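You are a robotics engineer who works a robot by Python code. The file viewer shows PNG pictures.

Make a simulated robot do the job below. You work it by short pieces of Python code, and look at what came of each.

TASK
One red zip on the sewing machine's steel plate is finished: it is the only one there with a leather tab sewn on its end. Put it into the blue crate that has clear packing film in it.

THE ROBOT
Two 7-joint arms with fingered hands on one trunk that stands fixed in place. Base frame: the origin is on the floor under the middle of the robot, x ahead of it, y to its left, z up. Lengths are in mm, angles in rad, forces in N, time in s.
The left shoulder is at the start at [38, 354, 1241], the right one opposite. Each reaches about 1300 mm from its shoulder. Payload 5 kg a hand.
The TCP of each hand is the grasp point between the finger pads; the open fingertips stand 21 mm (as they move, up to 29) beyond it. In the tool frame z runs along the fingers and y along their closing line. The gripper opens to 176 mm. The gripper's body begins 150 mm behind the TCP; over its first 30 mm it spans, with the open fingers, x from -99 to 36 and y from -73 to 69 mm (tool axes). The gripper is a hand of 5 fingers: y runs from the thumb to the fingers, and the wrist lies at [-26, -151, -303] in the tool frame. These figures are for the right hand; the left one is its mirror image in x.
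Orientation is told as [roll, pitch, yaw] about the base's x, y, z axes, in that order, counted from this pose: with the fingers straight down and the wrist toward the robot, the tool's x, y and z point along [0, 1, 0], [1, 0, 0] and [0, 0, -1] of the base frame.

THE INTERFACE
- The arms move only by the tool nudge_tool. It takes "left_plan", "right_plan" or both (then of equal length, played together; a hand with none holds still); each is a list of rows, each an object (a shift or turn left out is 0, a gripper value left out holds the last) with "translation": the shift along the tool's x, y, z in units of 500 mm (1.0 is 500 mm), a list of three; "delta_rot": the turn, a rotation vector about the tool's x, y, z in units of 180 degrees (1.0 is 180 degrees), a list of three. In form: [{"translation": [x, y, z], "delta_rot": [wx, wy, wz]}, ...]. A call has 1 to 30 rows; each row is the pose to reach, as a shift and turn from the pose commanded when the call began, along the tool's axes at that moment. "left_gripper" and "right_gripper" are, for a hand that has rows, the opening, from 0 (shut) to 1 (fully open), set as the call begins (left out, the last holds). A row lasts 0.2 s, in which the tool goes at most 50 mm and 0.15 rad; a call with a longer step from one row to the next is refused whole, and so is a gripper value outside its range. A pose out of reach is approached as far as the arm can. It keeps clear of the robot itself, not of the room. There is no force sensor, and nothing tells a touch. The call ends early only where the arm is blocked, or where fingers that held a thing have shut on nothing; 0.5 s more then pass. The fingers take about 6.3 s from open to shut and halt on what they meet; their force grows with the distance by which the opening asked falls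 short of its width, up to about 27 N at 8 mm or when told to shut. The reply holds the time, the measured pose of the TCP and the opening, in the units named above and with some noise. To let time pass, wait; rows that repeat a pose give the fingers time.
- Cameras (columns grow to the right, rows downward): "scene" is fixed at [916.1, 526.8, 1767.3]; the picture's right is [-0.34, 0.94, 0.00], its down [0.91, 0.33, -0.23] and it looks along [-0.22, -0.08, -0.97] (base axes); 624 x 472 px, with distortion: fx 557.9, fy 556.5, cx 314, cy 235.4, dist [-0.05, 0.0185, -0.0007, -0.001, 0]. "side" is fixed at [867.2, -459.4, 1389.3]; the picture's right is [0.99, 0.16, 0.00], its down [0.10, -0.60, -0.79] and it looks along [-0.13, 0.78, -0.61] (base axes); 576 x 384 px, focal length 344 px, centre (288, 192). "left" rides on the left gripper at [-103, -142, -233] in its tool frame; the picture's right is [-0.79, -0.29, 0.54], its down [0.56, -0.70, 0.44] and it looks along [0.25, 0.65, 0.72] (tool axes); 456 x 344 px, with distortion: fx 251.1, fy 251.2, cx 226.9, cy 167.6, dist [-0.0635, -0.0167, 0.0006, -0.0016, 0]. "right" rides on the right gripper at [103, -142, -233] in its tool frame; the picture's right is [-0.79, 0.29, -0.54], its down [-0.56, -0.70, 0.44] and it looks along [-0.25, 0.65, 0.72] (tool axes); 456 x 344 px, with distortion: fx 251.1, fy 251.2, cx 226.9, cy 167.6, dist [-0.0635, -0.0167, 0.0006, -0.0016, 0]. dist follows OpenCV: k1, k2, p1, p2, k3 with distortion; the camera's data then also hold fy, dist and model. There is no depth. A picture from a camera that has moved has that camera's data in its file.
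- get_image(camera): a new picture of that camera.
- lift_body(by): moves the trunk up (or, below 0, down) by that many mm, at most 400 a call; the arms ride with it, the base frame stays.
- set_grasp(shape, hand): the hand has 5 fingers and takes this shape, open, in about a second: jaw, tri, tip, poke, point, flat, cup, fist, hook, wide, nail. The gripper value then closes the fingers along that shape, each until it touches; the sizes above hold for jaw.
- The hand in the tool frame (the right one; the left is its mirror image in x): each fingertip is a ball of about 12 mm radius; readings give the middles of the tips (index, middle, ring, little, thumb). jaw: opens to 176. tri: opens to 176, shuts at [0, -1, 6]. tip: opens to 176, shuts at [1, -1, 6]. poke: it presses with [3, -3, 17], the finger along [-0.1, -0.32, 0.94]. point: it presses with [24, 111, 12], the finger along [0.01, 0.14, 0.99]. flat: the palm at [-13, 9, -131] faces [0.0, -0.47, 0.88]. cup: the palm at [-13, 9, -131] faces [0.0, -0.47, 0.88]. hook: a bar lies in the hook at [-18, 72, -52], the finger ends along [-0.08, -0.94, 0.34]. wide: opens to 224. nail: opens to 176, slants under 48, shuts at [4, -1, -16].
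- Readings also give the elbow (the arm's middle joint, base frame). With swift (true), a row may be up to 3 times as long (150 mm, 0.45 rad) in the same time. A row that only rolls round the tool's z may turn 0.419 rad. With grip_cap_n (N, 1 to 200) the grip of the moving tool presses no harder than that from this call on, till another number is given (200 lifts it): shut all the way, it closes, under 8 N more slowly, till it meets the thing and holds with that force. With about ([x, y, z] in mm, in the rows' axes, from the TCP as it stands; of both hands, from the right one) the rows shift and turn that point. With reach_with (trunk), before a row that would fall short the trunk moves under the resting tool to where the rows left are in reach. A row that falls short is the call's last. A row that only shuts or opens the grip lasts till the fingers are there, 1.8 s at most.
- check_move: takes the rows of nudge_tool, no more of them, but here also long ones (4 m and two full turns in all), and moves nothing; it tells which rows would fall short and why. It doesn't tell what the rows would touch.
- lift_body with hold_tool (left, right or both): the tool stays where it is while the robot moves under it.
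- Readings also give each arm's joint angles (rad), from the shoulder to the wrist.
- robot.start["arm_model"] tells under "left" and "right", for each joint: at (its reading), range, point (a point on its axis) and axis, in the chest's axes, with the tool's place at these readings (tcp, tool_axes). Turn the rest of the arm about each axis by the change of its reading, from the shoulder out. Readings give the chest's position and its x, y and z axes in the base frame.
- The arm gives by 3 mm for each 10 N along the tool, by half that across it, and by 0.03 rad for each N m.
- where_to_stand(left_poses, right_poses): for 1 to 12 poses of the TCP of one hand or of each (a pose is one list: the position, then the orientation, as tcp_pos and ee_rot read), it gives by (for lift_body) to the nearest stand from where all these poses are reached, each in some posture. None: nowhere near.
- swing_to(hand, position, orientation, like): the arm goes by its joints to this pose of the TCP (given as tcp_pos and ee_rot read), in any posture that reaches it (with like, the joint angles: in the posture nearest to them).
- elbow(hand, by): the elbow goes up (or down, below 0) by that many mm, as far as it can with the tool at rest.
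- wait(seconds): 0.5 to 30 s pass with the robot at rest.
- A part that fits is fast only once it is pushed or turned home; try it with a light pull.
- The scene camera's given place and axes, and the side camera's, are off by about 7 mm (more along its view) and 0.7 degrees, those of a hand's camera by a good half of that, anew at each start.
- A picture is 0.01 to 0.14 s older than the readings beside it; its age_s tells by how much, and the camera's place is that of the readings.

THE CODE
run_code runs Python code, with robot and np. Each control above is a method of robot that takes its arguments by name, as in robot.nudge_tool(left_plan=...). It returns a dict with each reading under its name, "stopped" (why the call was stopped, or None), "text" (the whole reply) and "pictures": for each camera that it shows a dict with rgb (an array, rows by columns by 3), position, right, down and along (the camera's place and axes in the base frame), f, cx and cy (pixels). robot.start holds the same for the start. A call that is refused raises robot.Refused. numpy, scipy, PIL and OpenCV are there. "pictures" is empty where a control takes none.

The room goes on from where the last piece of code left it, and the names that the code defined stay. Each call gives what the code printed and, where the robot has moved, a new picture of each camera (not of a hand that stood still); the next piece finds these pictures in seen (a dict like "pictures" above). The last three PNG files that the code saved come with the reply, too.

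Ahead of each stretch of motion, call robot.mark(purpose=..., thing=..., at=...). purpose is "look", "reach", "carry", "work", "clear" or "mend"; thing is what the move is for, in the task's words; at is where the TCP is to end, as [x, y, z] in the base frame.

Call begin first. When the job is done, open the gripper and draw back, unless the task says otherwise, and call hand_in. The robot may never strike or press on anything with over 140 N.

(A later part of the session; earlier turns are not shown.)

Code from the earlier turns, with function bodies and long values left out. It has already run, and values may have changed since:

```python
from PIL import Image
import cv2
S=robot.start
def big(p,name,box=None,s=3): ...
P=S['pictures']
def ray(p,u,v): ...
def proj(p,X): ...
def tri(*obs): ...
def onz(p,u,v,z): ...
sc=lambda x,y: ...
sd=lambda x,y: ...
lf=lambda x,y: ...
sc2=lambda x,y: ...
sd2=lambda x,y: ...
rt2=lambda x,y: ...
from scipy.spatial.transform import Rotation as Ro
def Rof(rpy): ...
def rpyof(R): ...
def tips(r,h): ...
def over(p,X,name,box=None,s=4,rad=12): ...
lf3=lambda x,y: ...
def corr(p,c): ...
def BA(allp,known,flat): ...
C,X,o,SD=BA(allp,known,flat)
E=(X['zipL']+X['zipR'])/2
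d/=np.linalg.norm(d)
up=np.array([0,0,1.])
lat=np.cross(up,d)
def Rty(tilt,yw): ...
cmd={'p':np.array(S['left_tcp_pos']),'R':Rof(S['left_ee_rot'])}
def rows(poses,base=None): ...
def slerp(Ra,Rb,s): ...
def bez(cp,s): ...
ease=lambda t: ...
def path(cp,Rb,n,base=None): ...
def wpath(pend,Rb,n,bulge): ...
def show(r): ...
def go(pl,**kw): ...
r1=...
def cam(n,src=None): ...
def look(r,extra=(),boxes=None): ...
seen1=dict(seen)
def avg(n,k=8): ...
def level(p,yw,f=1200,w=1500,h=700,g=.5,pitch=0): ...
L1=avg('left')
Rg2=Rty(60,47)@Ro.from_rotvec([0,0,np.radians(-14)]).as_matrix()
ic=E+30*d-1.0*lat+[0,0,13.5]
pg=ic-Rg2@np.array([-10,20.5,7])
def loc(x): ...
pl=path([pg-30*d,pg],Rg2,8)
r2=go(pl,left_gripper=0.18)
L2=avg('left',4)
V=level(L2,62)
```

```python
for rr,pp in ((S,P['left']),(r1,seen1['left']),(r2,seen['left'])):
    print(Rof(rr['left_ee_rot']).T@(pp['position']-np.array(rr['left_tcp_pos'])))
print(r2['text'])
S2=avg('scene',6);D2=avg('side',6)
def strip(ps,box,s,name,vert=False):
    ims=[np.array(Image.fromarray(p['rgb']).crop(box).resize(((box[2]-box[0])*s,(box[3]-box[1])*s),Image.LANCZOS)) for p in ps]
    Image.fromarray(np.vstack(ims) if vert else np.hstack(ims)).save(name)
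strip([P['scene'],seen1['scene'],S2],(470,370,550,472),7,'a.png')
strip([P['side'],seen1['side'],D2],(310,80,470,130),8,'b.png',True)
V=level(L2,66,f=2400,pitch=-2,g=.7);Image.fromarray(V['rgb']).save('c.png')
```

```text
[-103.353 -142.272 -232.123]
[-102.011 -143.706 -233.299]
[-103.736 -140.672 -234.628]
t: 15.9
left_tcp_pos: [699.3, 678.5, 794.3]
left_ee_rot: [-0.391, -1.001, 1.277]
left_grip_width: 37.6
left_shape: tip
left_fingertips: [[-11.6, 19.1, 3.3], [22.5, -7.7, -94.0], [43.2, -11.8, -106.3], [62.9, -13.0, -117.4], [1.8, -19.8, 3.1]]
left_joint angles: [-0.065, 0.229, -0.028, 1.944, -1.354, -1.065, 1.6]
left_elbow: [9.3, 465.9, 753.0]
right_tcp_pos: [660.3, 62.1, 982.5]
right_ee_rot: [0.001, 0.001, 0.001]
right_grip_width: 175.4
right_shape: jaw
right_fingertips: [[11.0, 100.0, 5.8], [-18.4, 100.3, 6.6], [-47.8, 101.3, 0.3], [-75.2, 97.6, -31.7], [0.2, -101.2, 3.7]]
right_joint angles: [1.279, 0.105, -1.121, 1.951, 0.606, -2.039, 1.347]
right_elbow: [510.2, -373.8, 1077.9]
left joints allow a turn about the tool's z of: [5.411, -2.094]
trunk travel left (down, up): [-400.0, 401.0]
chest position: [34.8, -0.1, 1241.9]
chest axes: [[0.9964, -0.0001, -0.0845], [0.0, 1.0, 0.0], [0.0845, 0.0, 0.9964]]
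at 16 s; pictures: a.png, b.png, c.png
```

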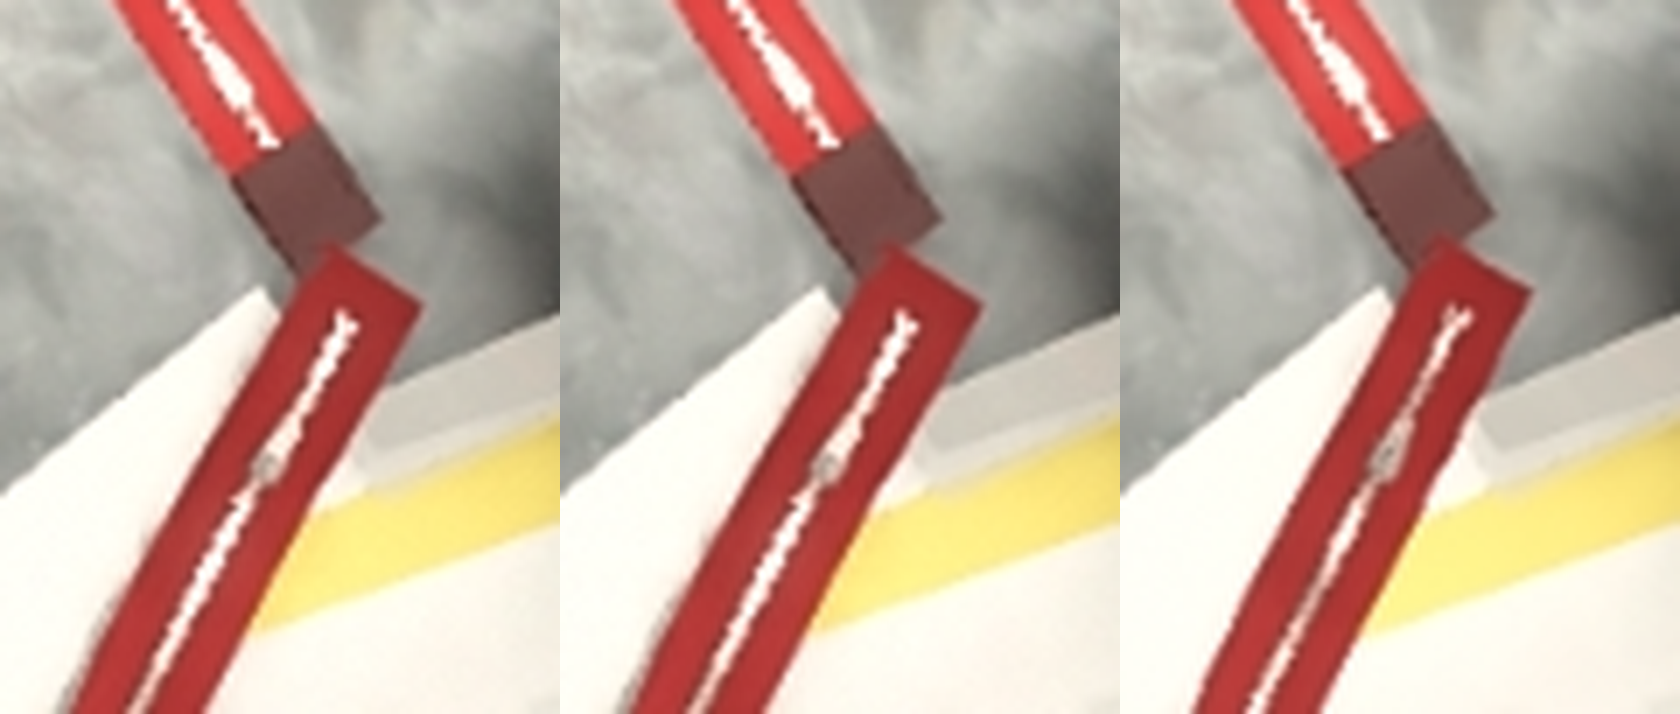

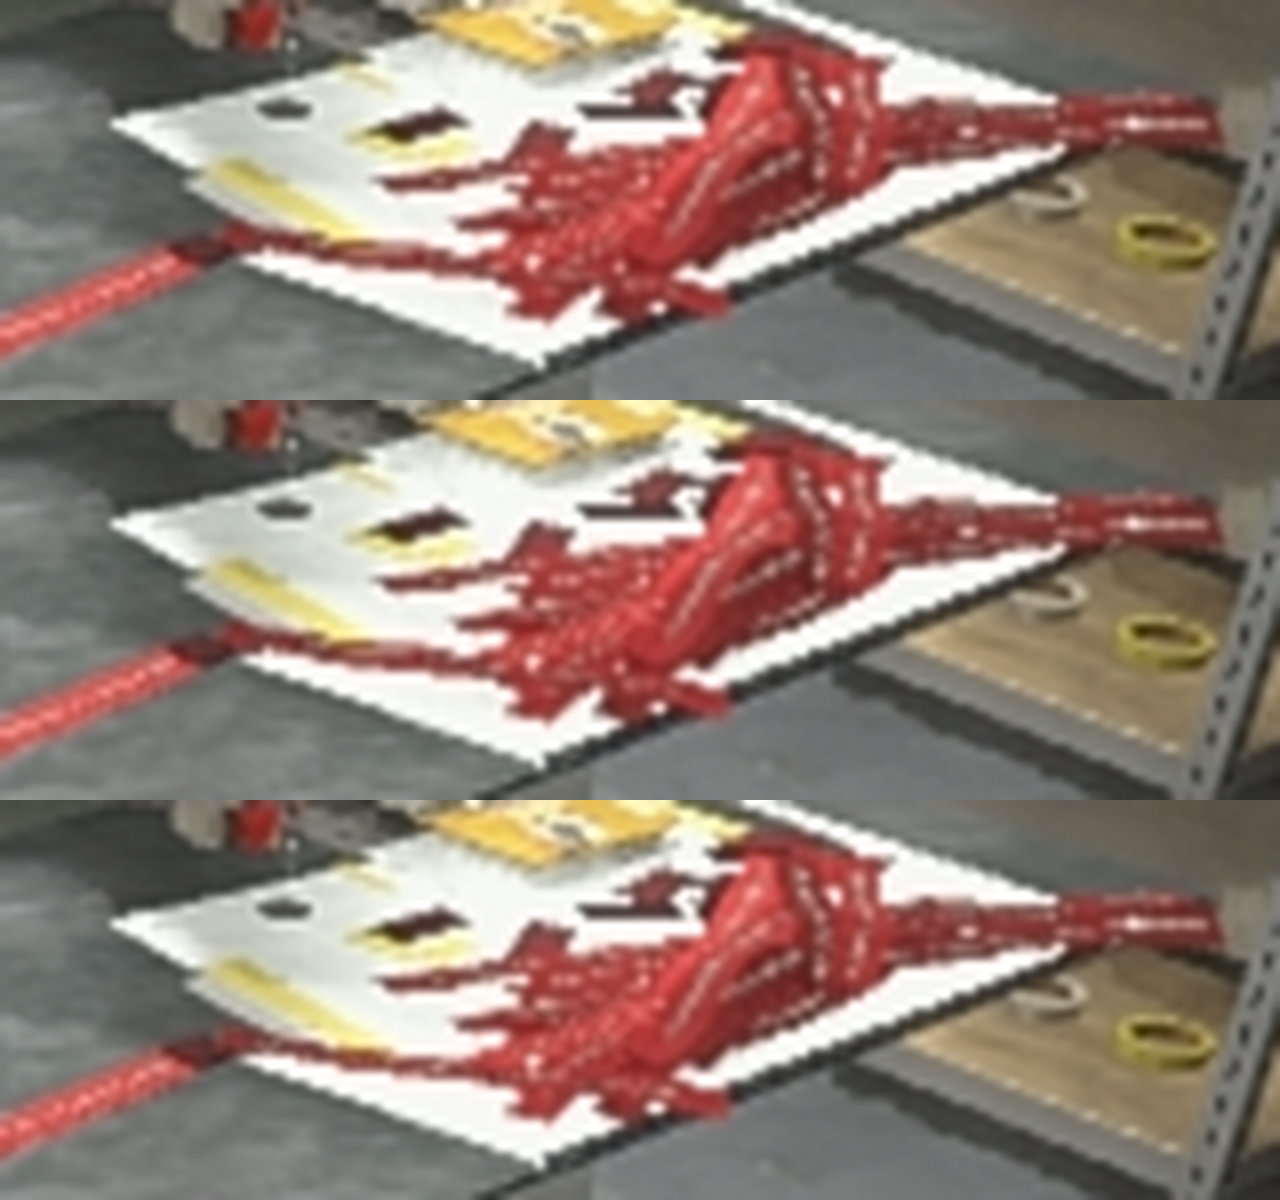

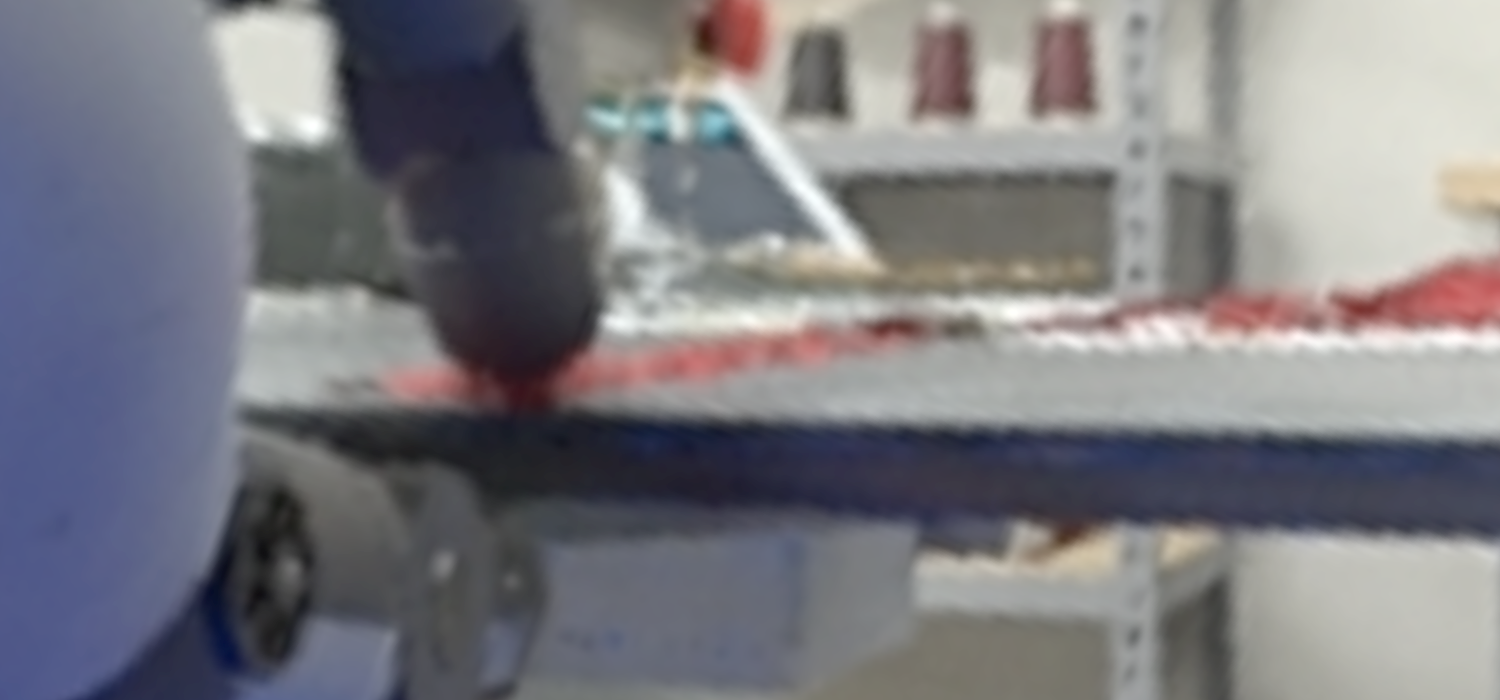

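```python
p0=cmd['p'].copy();p1=p0-23*d+[0,0,6.5]
robot.mark(purpose='work',thing='finished red zip: slide its end off the plate into the pinch',at=p1.round().tolist())
n=10
pl=[(p0-23*d*(i/n)+up*6.5*(i/n)**1.4,cmd['R']) for i in range(1,n+1)]
r3=go(pl,left_gripper=0.0,grip_cap_n=8)
print(loc(tips(r3,'left')))
```

```text
stopped None t 18.6
left_tcp_pos [684.5, 662.5, 804.5]
left_ee_rot [-0.398, -0.996, 1.282]
left_grip_width 23.6
left_fingertips [[-1.1, 26.0, 5.5], [14.4, -5.3, -97.8], [43.3, -8.8, -110.0], [64.8, -11.3, -120.1], [-0.1, -13.8, 3.4]]
left_joint angles [-0.087, 0.208, -0.037, 1.993, -1.358, -1.077, 1.573]
left_elbow [-1.6, 455.0, 753.1]
right_tcp_pos [660.3, 62.1, 982.2]
chest position [34.6, -0.2, 1242.0]
tips [[692.7, 678.9, 823.8], [614.4, 606.3, 846.0], [583.8, 613.3, 843.1], [560.4, 618.0, 841.6], [684.5, 657.4, 791.2]]
cmd [685.8 662.8 804.2] [-0.397 -0.998  1.283]
[[   6.7    9.7   23.8]
 [ -99.3   22.2   46. ]
 [-113.8   50.2   43.1]
 [-125.4   71.    41.6]
 [ -15.     2.    -8.8]]
at 19 s; pictures: scene, left, side
```

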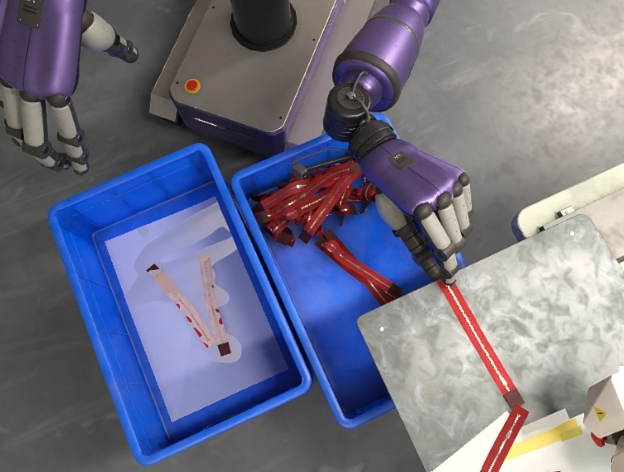

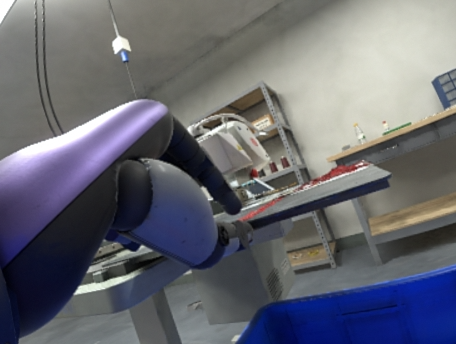

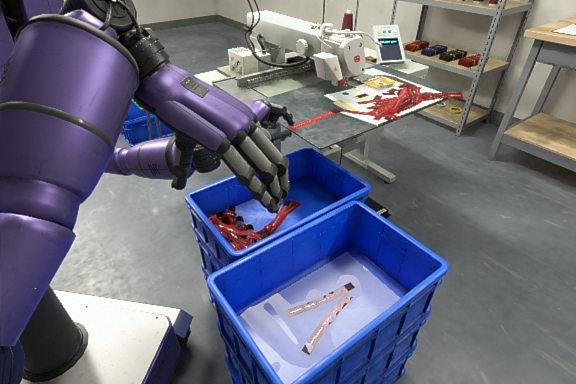

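```python
look(r3)
L3=avg('left',4);print(L3['position'])
V=level(L3,70,f=2400,pitch=-2,g=.7);Image.fromarray(V['rgb']).save('a.png');print(proj(V,tips(r3,'left')[[0,4]]),proj(V,[E]))
```

```text
[600.708 379.974 827.46 ]
[[628.284 294.355]
 [616.227 565.729]] [[678.381 483.519]]
at 21 s; pictures: b.png, c.png, a.png
```

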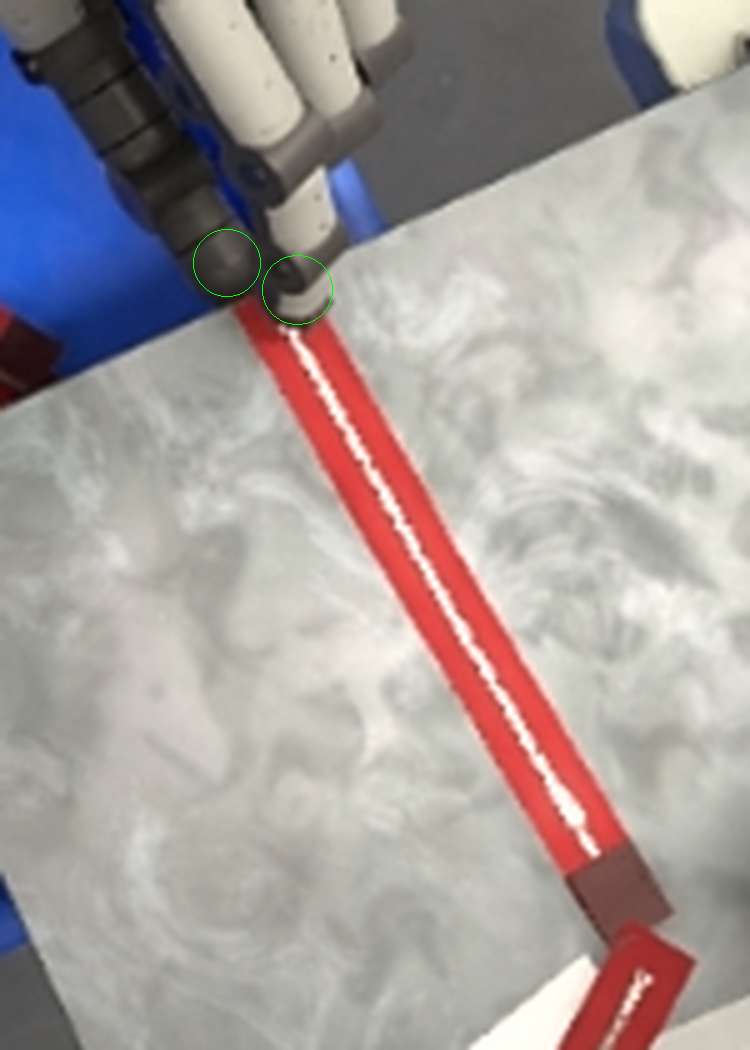

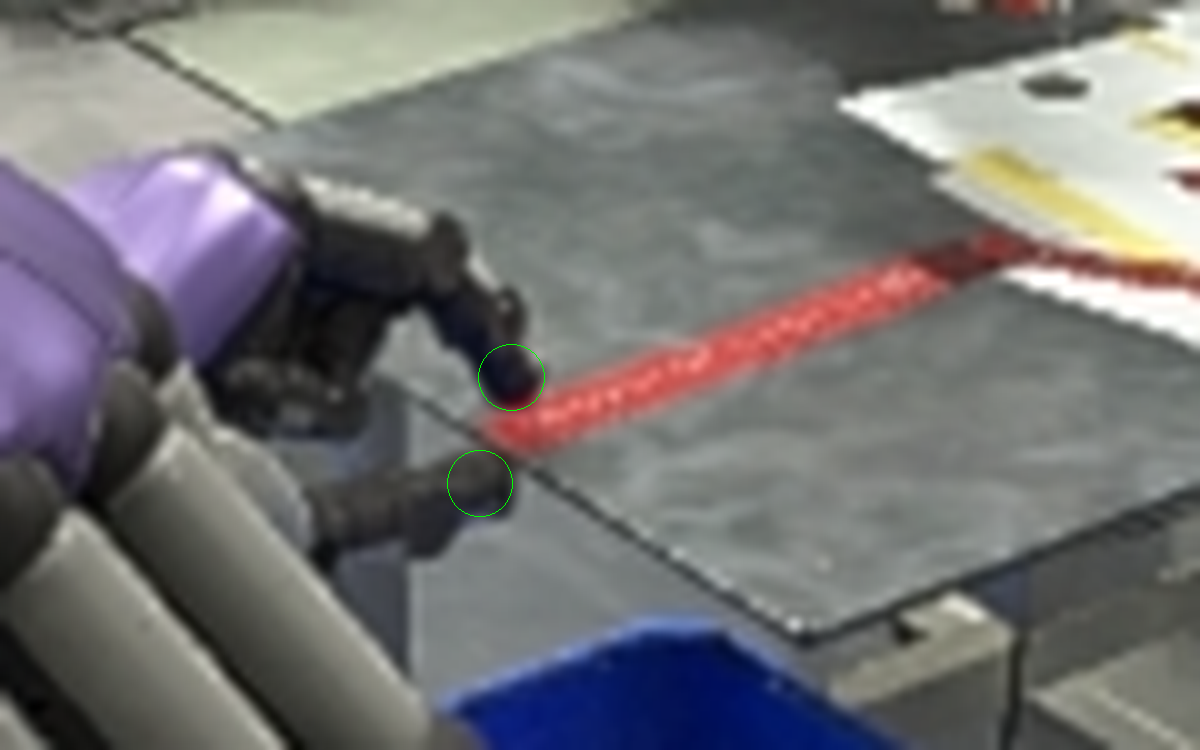

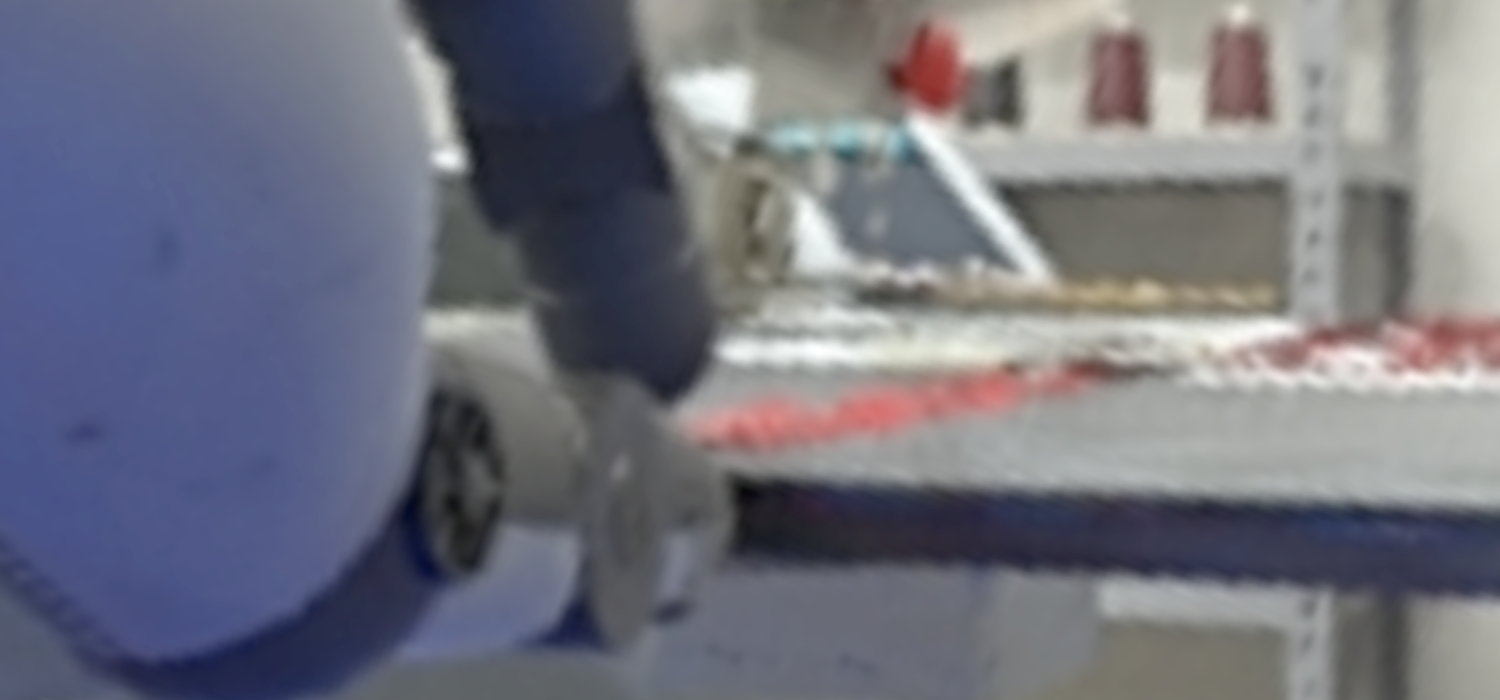

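```python
print(robot.check_move(left_plan=[{'translation':[0,0,0]}])['text'])
print(r3['text'])
S3=avg('scene',6);D3=avg('side',6)
strip([seen1['scene'],S2,S3],(370,170,480,320),5,'a.png')
strip([L1,L2,L3],(150,100,280,290),4,'b.png')
im=Image.open('b.png').point(lambda v:255*(v/255)**.5);im.save('b.png')
strip([seen1['side'],D2,D3],(240,90,320,155),7,'c.png')
im=Image.open('c.png').point(lambda v:255*(v/255)**.6);im.save('c.png')
def zipline(p):
    im=p['rgb'].astype(int);m=(im[...,0]-im[...,1]>70)&(im[...,0]>150)
    out=[]
    for v in range(275,395,8):
        us=np.where(m[v,415:530])[0]+415
        if len(us)>3: out.append([loc(onz(p,us.min()-.5,v,801))[:2],loc(onz(p,us.max()+.5,v,801))[:2]])
    return np.array(out).reshape(-1,4)
print(zipline(cam('scene',P)));print(zipline(S3))
```

```text
every row is in reach
left fingertips at the last pose, as now bent (base frame): [[693.0, 675.0, 818.0], [612.0, 604.0, 850.0], [582.0, 611.0, 846.0], [559.0, 617.0, 845.0], [687.0, 660.0, 796.0]]
t: 18.6
left_tcp_pos: [684.5, 662.5, 804.5]
left_ee_rot: [-0.398, -0.996, 1.282]
left_grip_width: 23.6
left_shape: tip
left_fingertips: [[-1.1, 26.0, 5.5], [14.4, -5.3, -97.8], [43.3, -8.8, -110.0], [64.8, -11.3, -120.1], [-0.1, -13.8, 3.4]]
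left_joint angles: [-0.087, 0.208, -0.037, 1.993, -1.358, -1.077, 1.573]
left_elbow: [-1.6, 455.0, 753.1]
right_tcp_pos: [660.3, 62.1, 982.2]
right_ee_rot: [0.001, 0.001, 0.001]
right_grip_width: 175.4
right_shape: jaw
right_fingertips: [[11.0, 100.0, 5.8], [-18.4, 100.3, 6.6], [-47.8, 101.3, 0.3], [-75.2, 97.6, -31.7], [0.2, -101.2, 3.7]]
right_joint angles: [1.278, 0.105, -1.121, 1.95, 0.606, -2.039, 1.347]
right_elbow: [510.2, -373.8, 1077.9]
left joints allow a turn about the tool's z of: [5.411, -1.92]
trunk travel left (down, up): [-400.0, 401.0]
chest position: [34.6, -0.2, 1242.0]
chest axes: [[0.9964, 0.0, -0.0843], [0.0, 1.0, 0.0], [0.0843, 0.0, 0.9964]]
[[  1.  -13.   15.7  13.2]
 [ 16.6 -14.4  32.2  13.3]
 [ 32.9 -14.1  48.4  13.5]
 [ 48.3 -15.5  64.6  13.6]
 [ 64.5 -15.2  80.   12.3]
 [ 80.5 -15.1  96.   12.4]
 [ 96.5 -14.8 111.9  12.5]
 [112.4 -14.6 127.   11.2]
 [127.4 -15.8 143.6  12.8]
 [143.9 -14.2 159.3  13. ]
 [159.6 -13.9 174.9  13.2]
 [175.1 -13.6 190.4  13.3]
 [190.6 -13.5 206.7  15. ]
 [206.  -13.2 221.2  13.7]]
[[ 14.9  11.7  19.2  19.4]
 [ 20.1  -8.3  35.6  19.5]
 [ 36.4  -8.   51.9  19.6]
 [ 51.8  -9.4  67.2  18.2]
 [ 67.9  -9.2  83.3  18.4]
 [ 83.1 -10.4  98.5  17. ]
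 [ 99.1 -10.2 114.5  17.1]
 [115.  -10.1 129.5  15.8]
 [129.8 -11.3 145.3  15.9]
 [145.7 -11.1 160.9  16. ]
 [161.2 -10.9 176.5  16.2]
 [176.  -12.1 191.2  14.8]
 [191.4 -12.  206.7  15. ]
 [206.8 -11.7 221.2  13.7]]
at 24 s; pictures: scene, left, side, a.png, b.png, c.png
```

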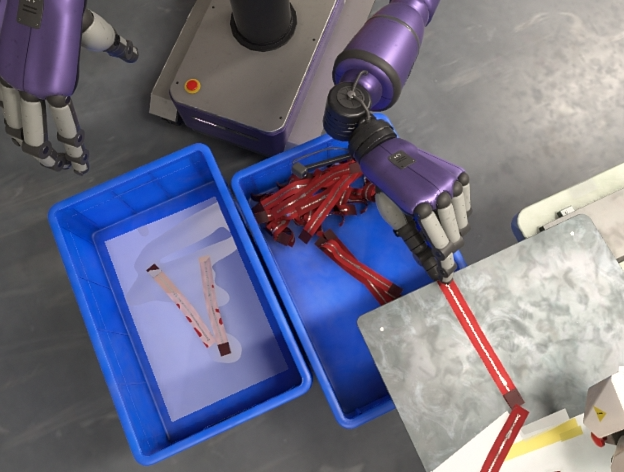

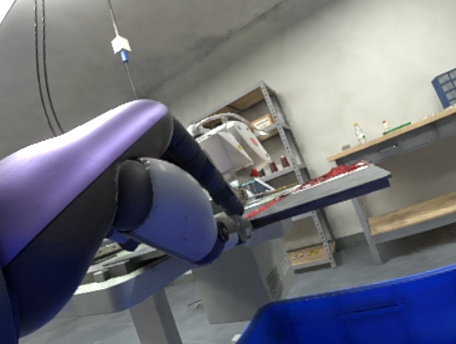

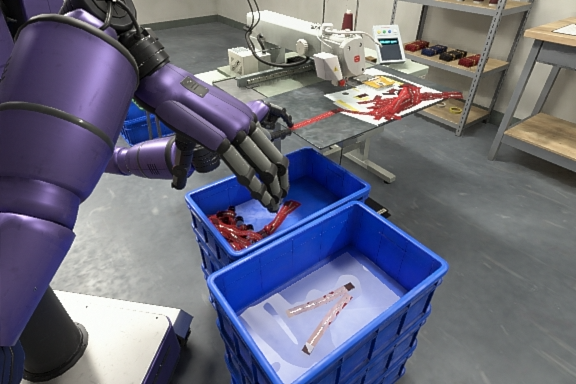

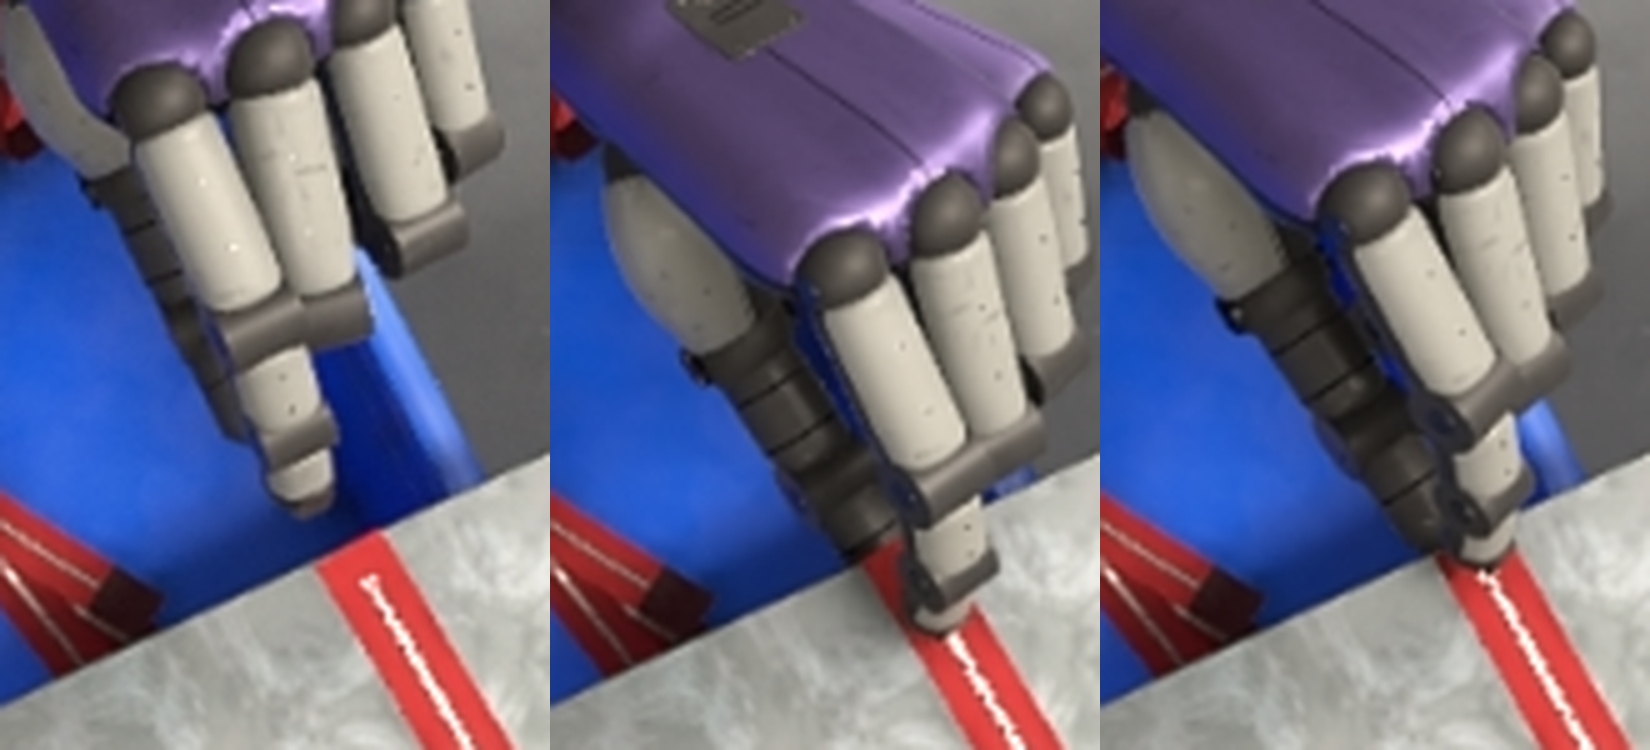

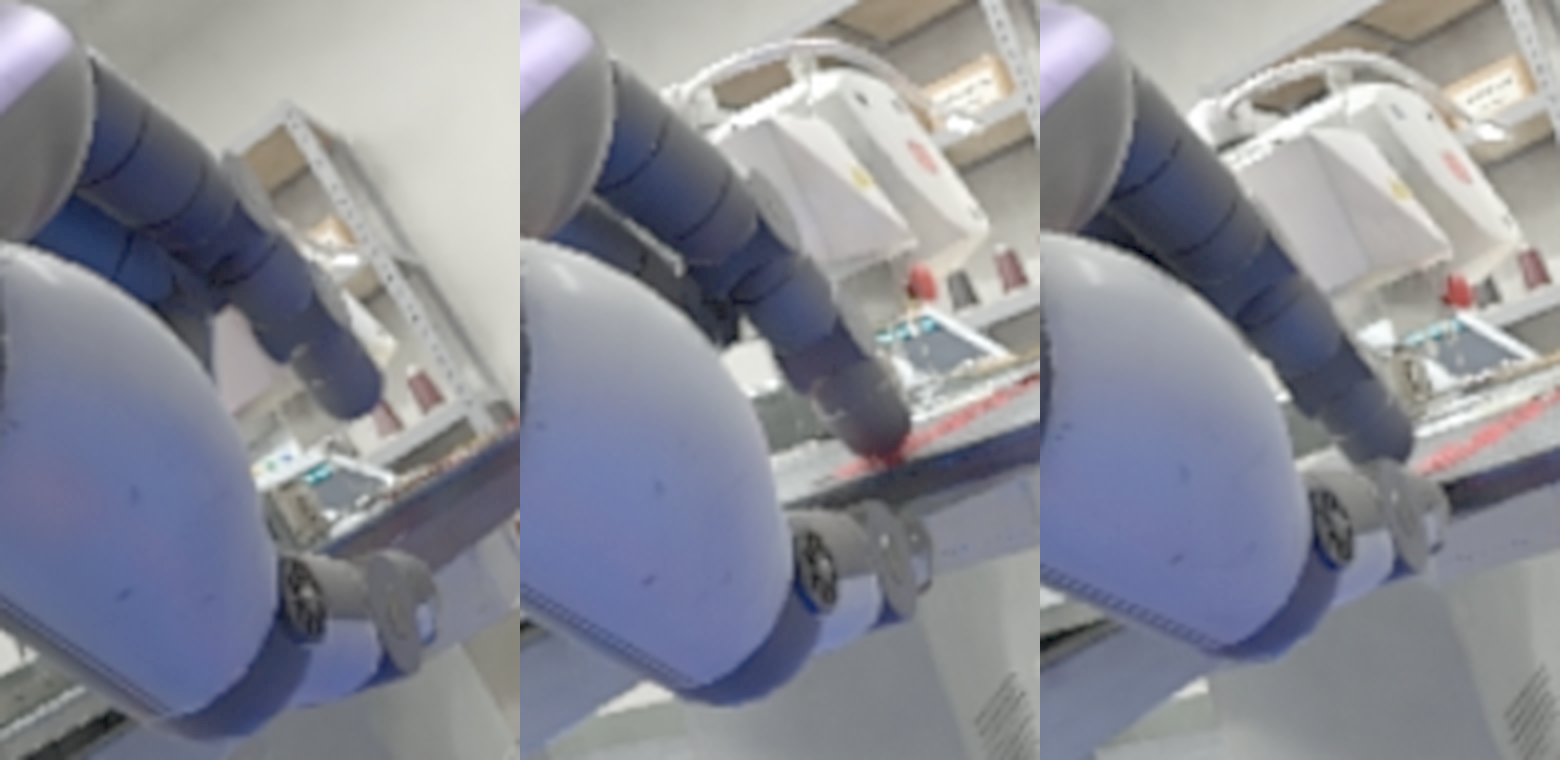

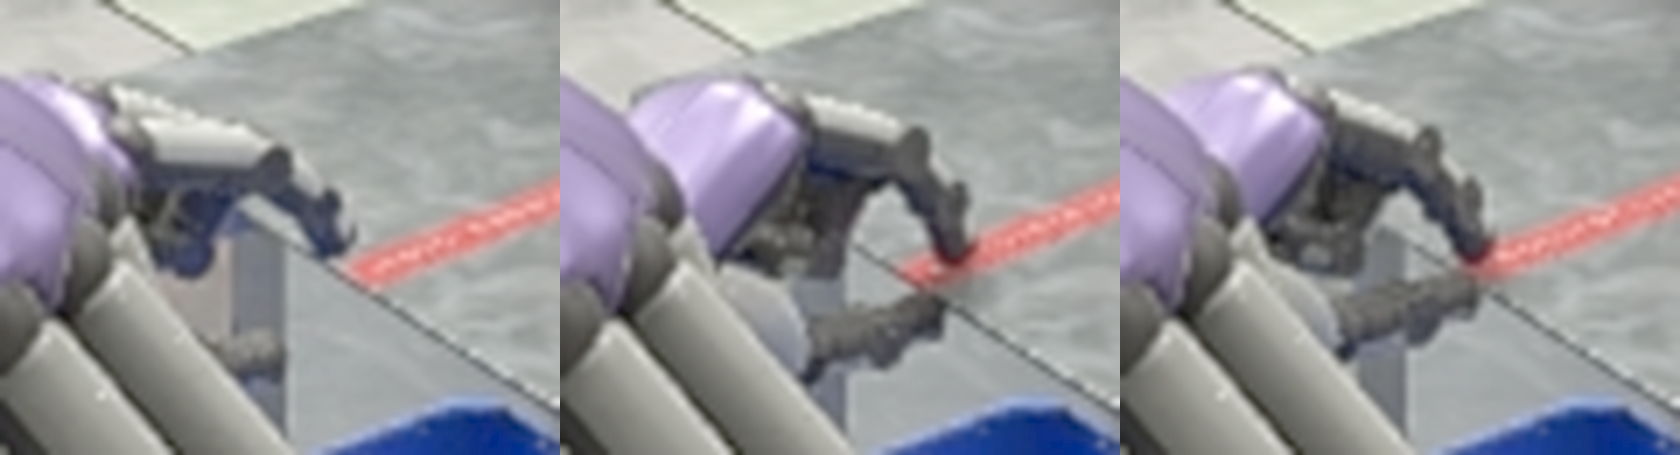

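```python
def G(a,l,z): return E+a*d+l*lat+z*up
Rg3=Rty(60,47)@Ro.from_rotvec([0,0,np.radians(-8)]).as_matrix()
pg=G(38,5.5,16.5)-Rg3@np.array([-1.5,28,6.5]);print(loc(pg),loc(pg+Rg3@np.array([0,-28,4.5])))
robot.mark(purpose='mend',thing='finished red zip: set the index on it again',at=pg.round().tolist())
p0=cmd['p'].copy();a0,l0,z0=loc(p0);a1,l1,z1=loc(pg)
fa=[-.02,-.05,-.07,-.07,-.03,.1,.35,.65,.9,1];fz=[.05,.2,.45,.7,.9,1,1,1,1,1]
pl=[(G(a0+(a1-a0)*a,l0+(l1-l0)*(i+1)/10,z0+(z1-z0)*z),slerp(cmd['R'],Rg3,(i+1)/10)) for i,(a,z) in enumerate(zip(fa,fz))]
r4=go(pl,left_gripper=0.17)
print(loc(tips(r4,'left')))
```

```text
[18.3  4.  -4.4] [  8.2   0.5 -30.7]
stopped None t 26.8
left_tcp_pos [704.1, 684.4, 796.0]
left_ee_rot [-0.24, -1.032, 1.095]
left_grip_width 28.7
left_fingertips [[-4.8, 26.8, 7.2], [19.4, -6.0, -82.2], [44.0, -12.4, -97.0], [63.6, -14.1, -108.0], [0.0, -28.4, 5.0]]
left_joint angles [-0.08, 0.278, -0.028, 1.951, -1.321, -1.023, 1.539]
left_elbow [3.8, 489.4, 759.9]
right_tcp_pos [660.1, 62.2, 982.5]
chest position [34.5, 0.0, 1241.7]
tips [[718.4, 698.2, 816.0], [639.0, 641.8, 829.5], [609.8, 645.0, 828.3], [587.8, 649.5, 830.0], [700.4, 674.6, 769.1]]
cmd [704.5 684.  795.6] [-0.237 -1.031  1.094]
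[[ 38.1   2.6  16. ]
 [-56.3  26.6  29.5]
 [-72.8  50.9  28.3]
 [-83.6  70.6  30. ]
 [  8.5   1.1 -30.9]]
at 27 s; pictures: scene, left, side
```

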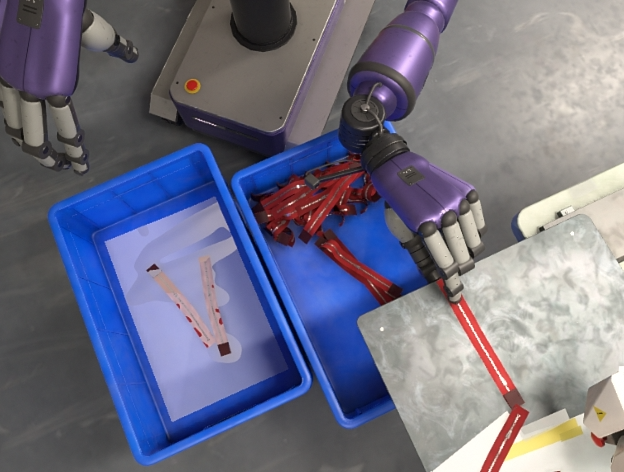

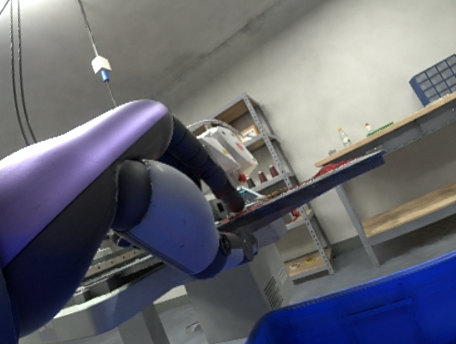

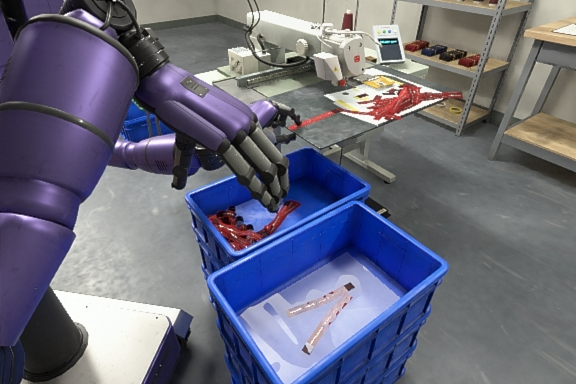

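```python
import re,json
def now():
    t=robot.check_move(left_plan=[{'translation':[0,0,0]}])['text'];return np.array(json.loads(t[t.index('[['):t.index(']]')+2]))
print(loc(now()))
look(r4)
L4=avg('left',3);print(L4['position'])
V=level(L4,70,f=2400,pitch=-2,g=.7);Image.fromarray(V['rgb']).save('a.png');print(proj(V,tips(r4,'left')[[0,4]]),proj(V,[E]))
```

```text
[[ 38.3   2.1  15. ]
 [-55.5  25.9  30. ]
 [-72.7  50.7  29. ]
 [-83.2  69.3  30. ]
 [  7.7   1.  -31. ]]
[606.913 406.037 805.578]
[[787.036 185.993]
 [716.236 572.819]] [[698.086 314.714]]
at 27 s; pictures: scene, side, b.png, c.png, a.png
```

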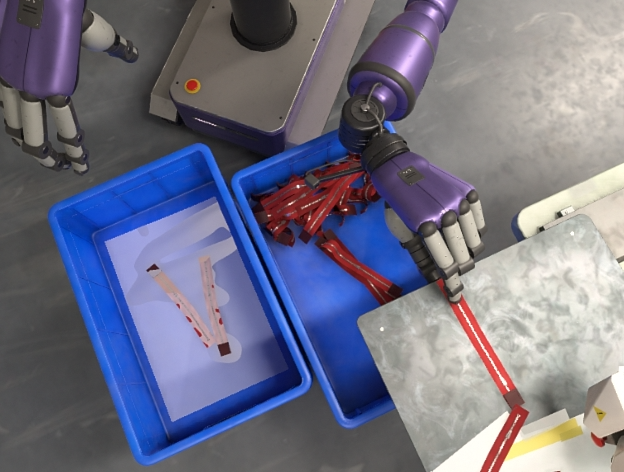

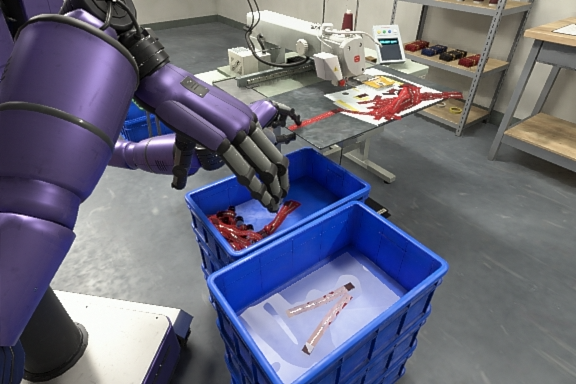

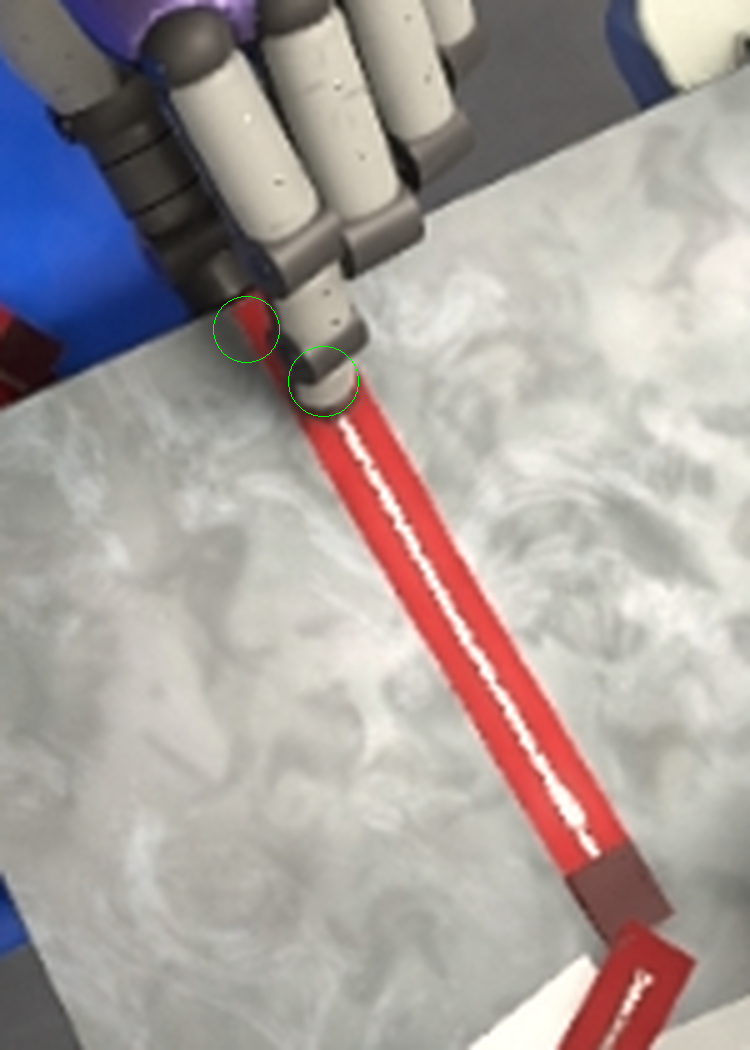

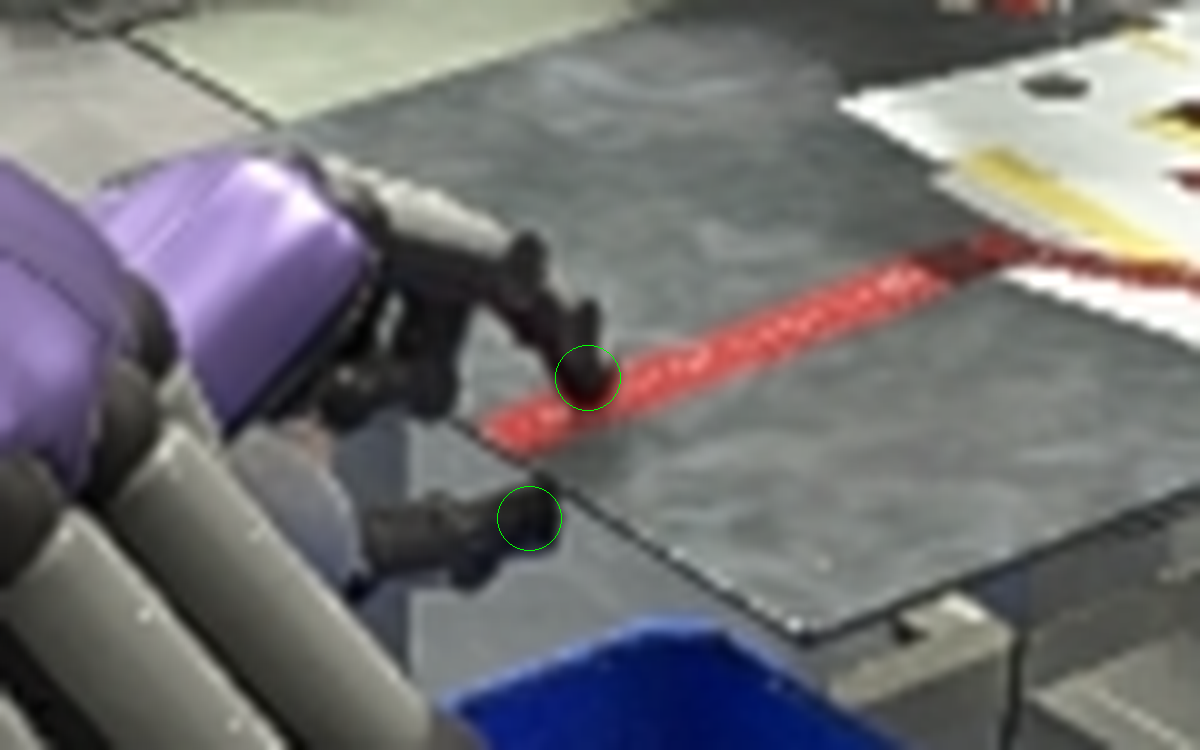

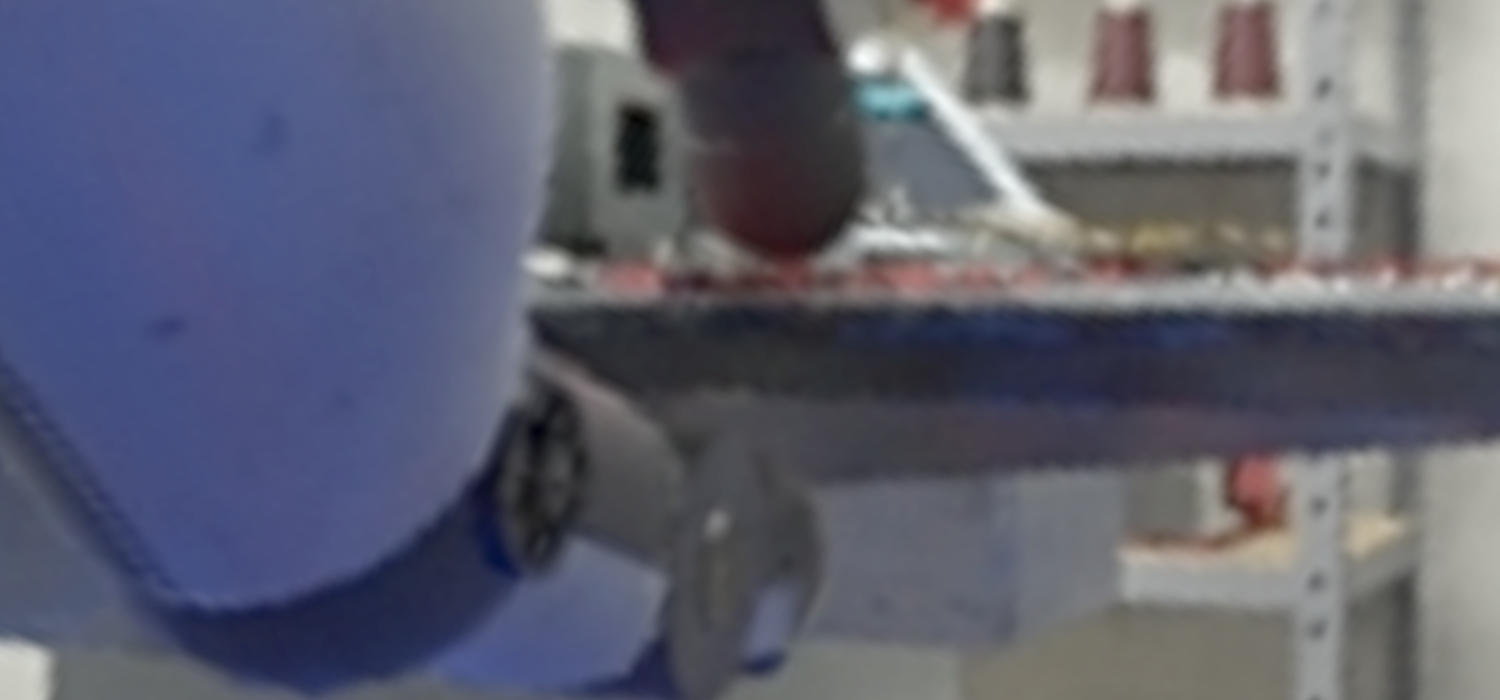

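```python
p0=cmd['p'].copy();pa=p0+2*lat-6*up;pb=pa-33*d
robot.mark(purpose='work',thing='finished red zip: slide its end out over the plate edge',at=pb.round().tolist())
pl=[(p0+2*lat-3*up,cmd['R']),(pa,cmd['R'])]+[(pa-33*d*ease(i/9),cmd['R']) for i in range(1,10)]
r5=go(pl)
print(loc(tips(r5,'left')))
```

```text
stopped None t 29.5
left_tcp_pos [680.5, 660.4, 792.9]
left_ee_rot [-0.241, -1.038, 1.099]
left_grip_width 30.1
left_fingertips [[-0.2, 27.9, 7.1], [14.9, -6.5, -84.1], [44.0, -12.4, -97.0], [63.6, -14.1, -108.0], [0.0, -28.4, 5.0]]
left_joint angles [-0.124, 0.251, -0.051, 1.99, -1.37, -1.042, 1.552]
left_elbow [-20.3, 473.7, 758.2]
right_tcp_pos [660.0, 62.0, 982.6]
chest position [34.4, -0.3, 1241.7]
tips [[691.3, 677.4, 813.5], [617.7, 613.2, 827.0], [586.2, 620.5, 824.7], [564.2, 625.0, 826.3], [676.9, 650.7, 766.0]]
cmd [681.6 660.2 789.6] [-0.237 -1.031  1.094]
[[   4.7    9.8   13.5]
 [ -91.9   24.3   27. ]
 [-106.7   53.    24.7]
 [-117.6   72.6   26.3]
 [ -24.9    3.5  -34. ]]
at 29 s; pictures: scene, left, side
```

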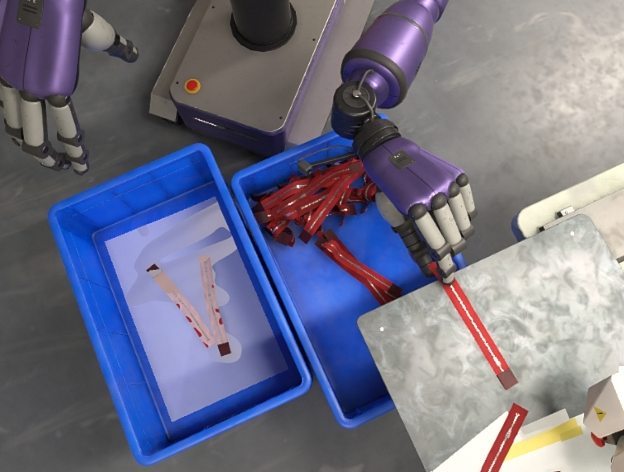

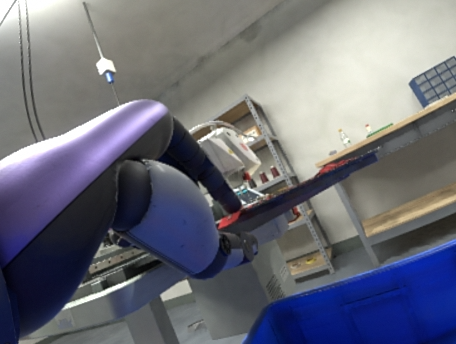

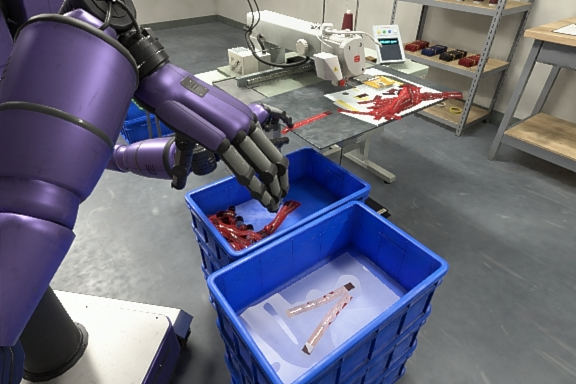

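```python
look(r5)
L5=avg('left',3);print(L5['position'])
V=level(L5,70,f=2400,pitch=-2,g=.7);Image.fromarray(V['rgb']).save('a.png');print(proj(V,tips(r5,'left')[[0,4]]),proj(V,[E]))
```

```text
[584.812 381.719 799.166]
[[741.846 156.771]
 [704.01  545.635]] [[800.781 259.651]]
at 29 s; pictures: b.png, c.png, a.png
```

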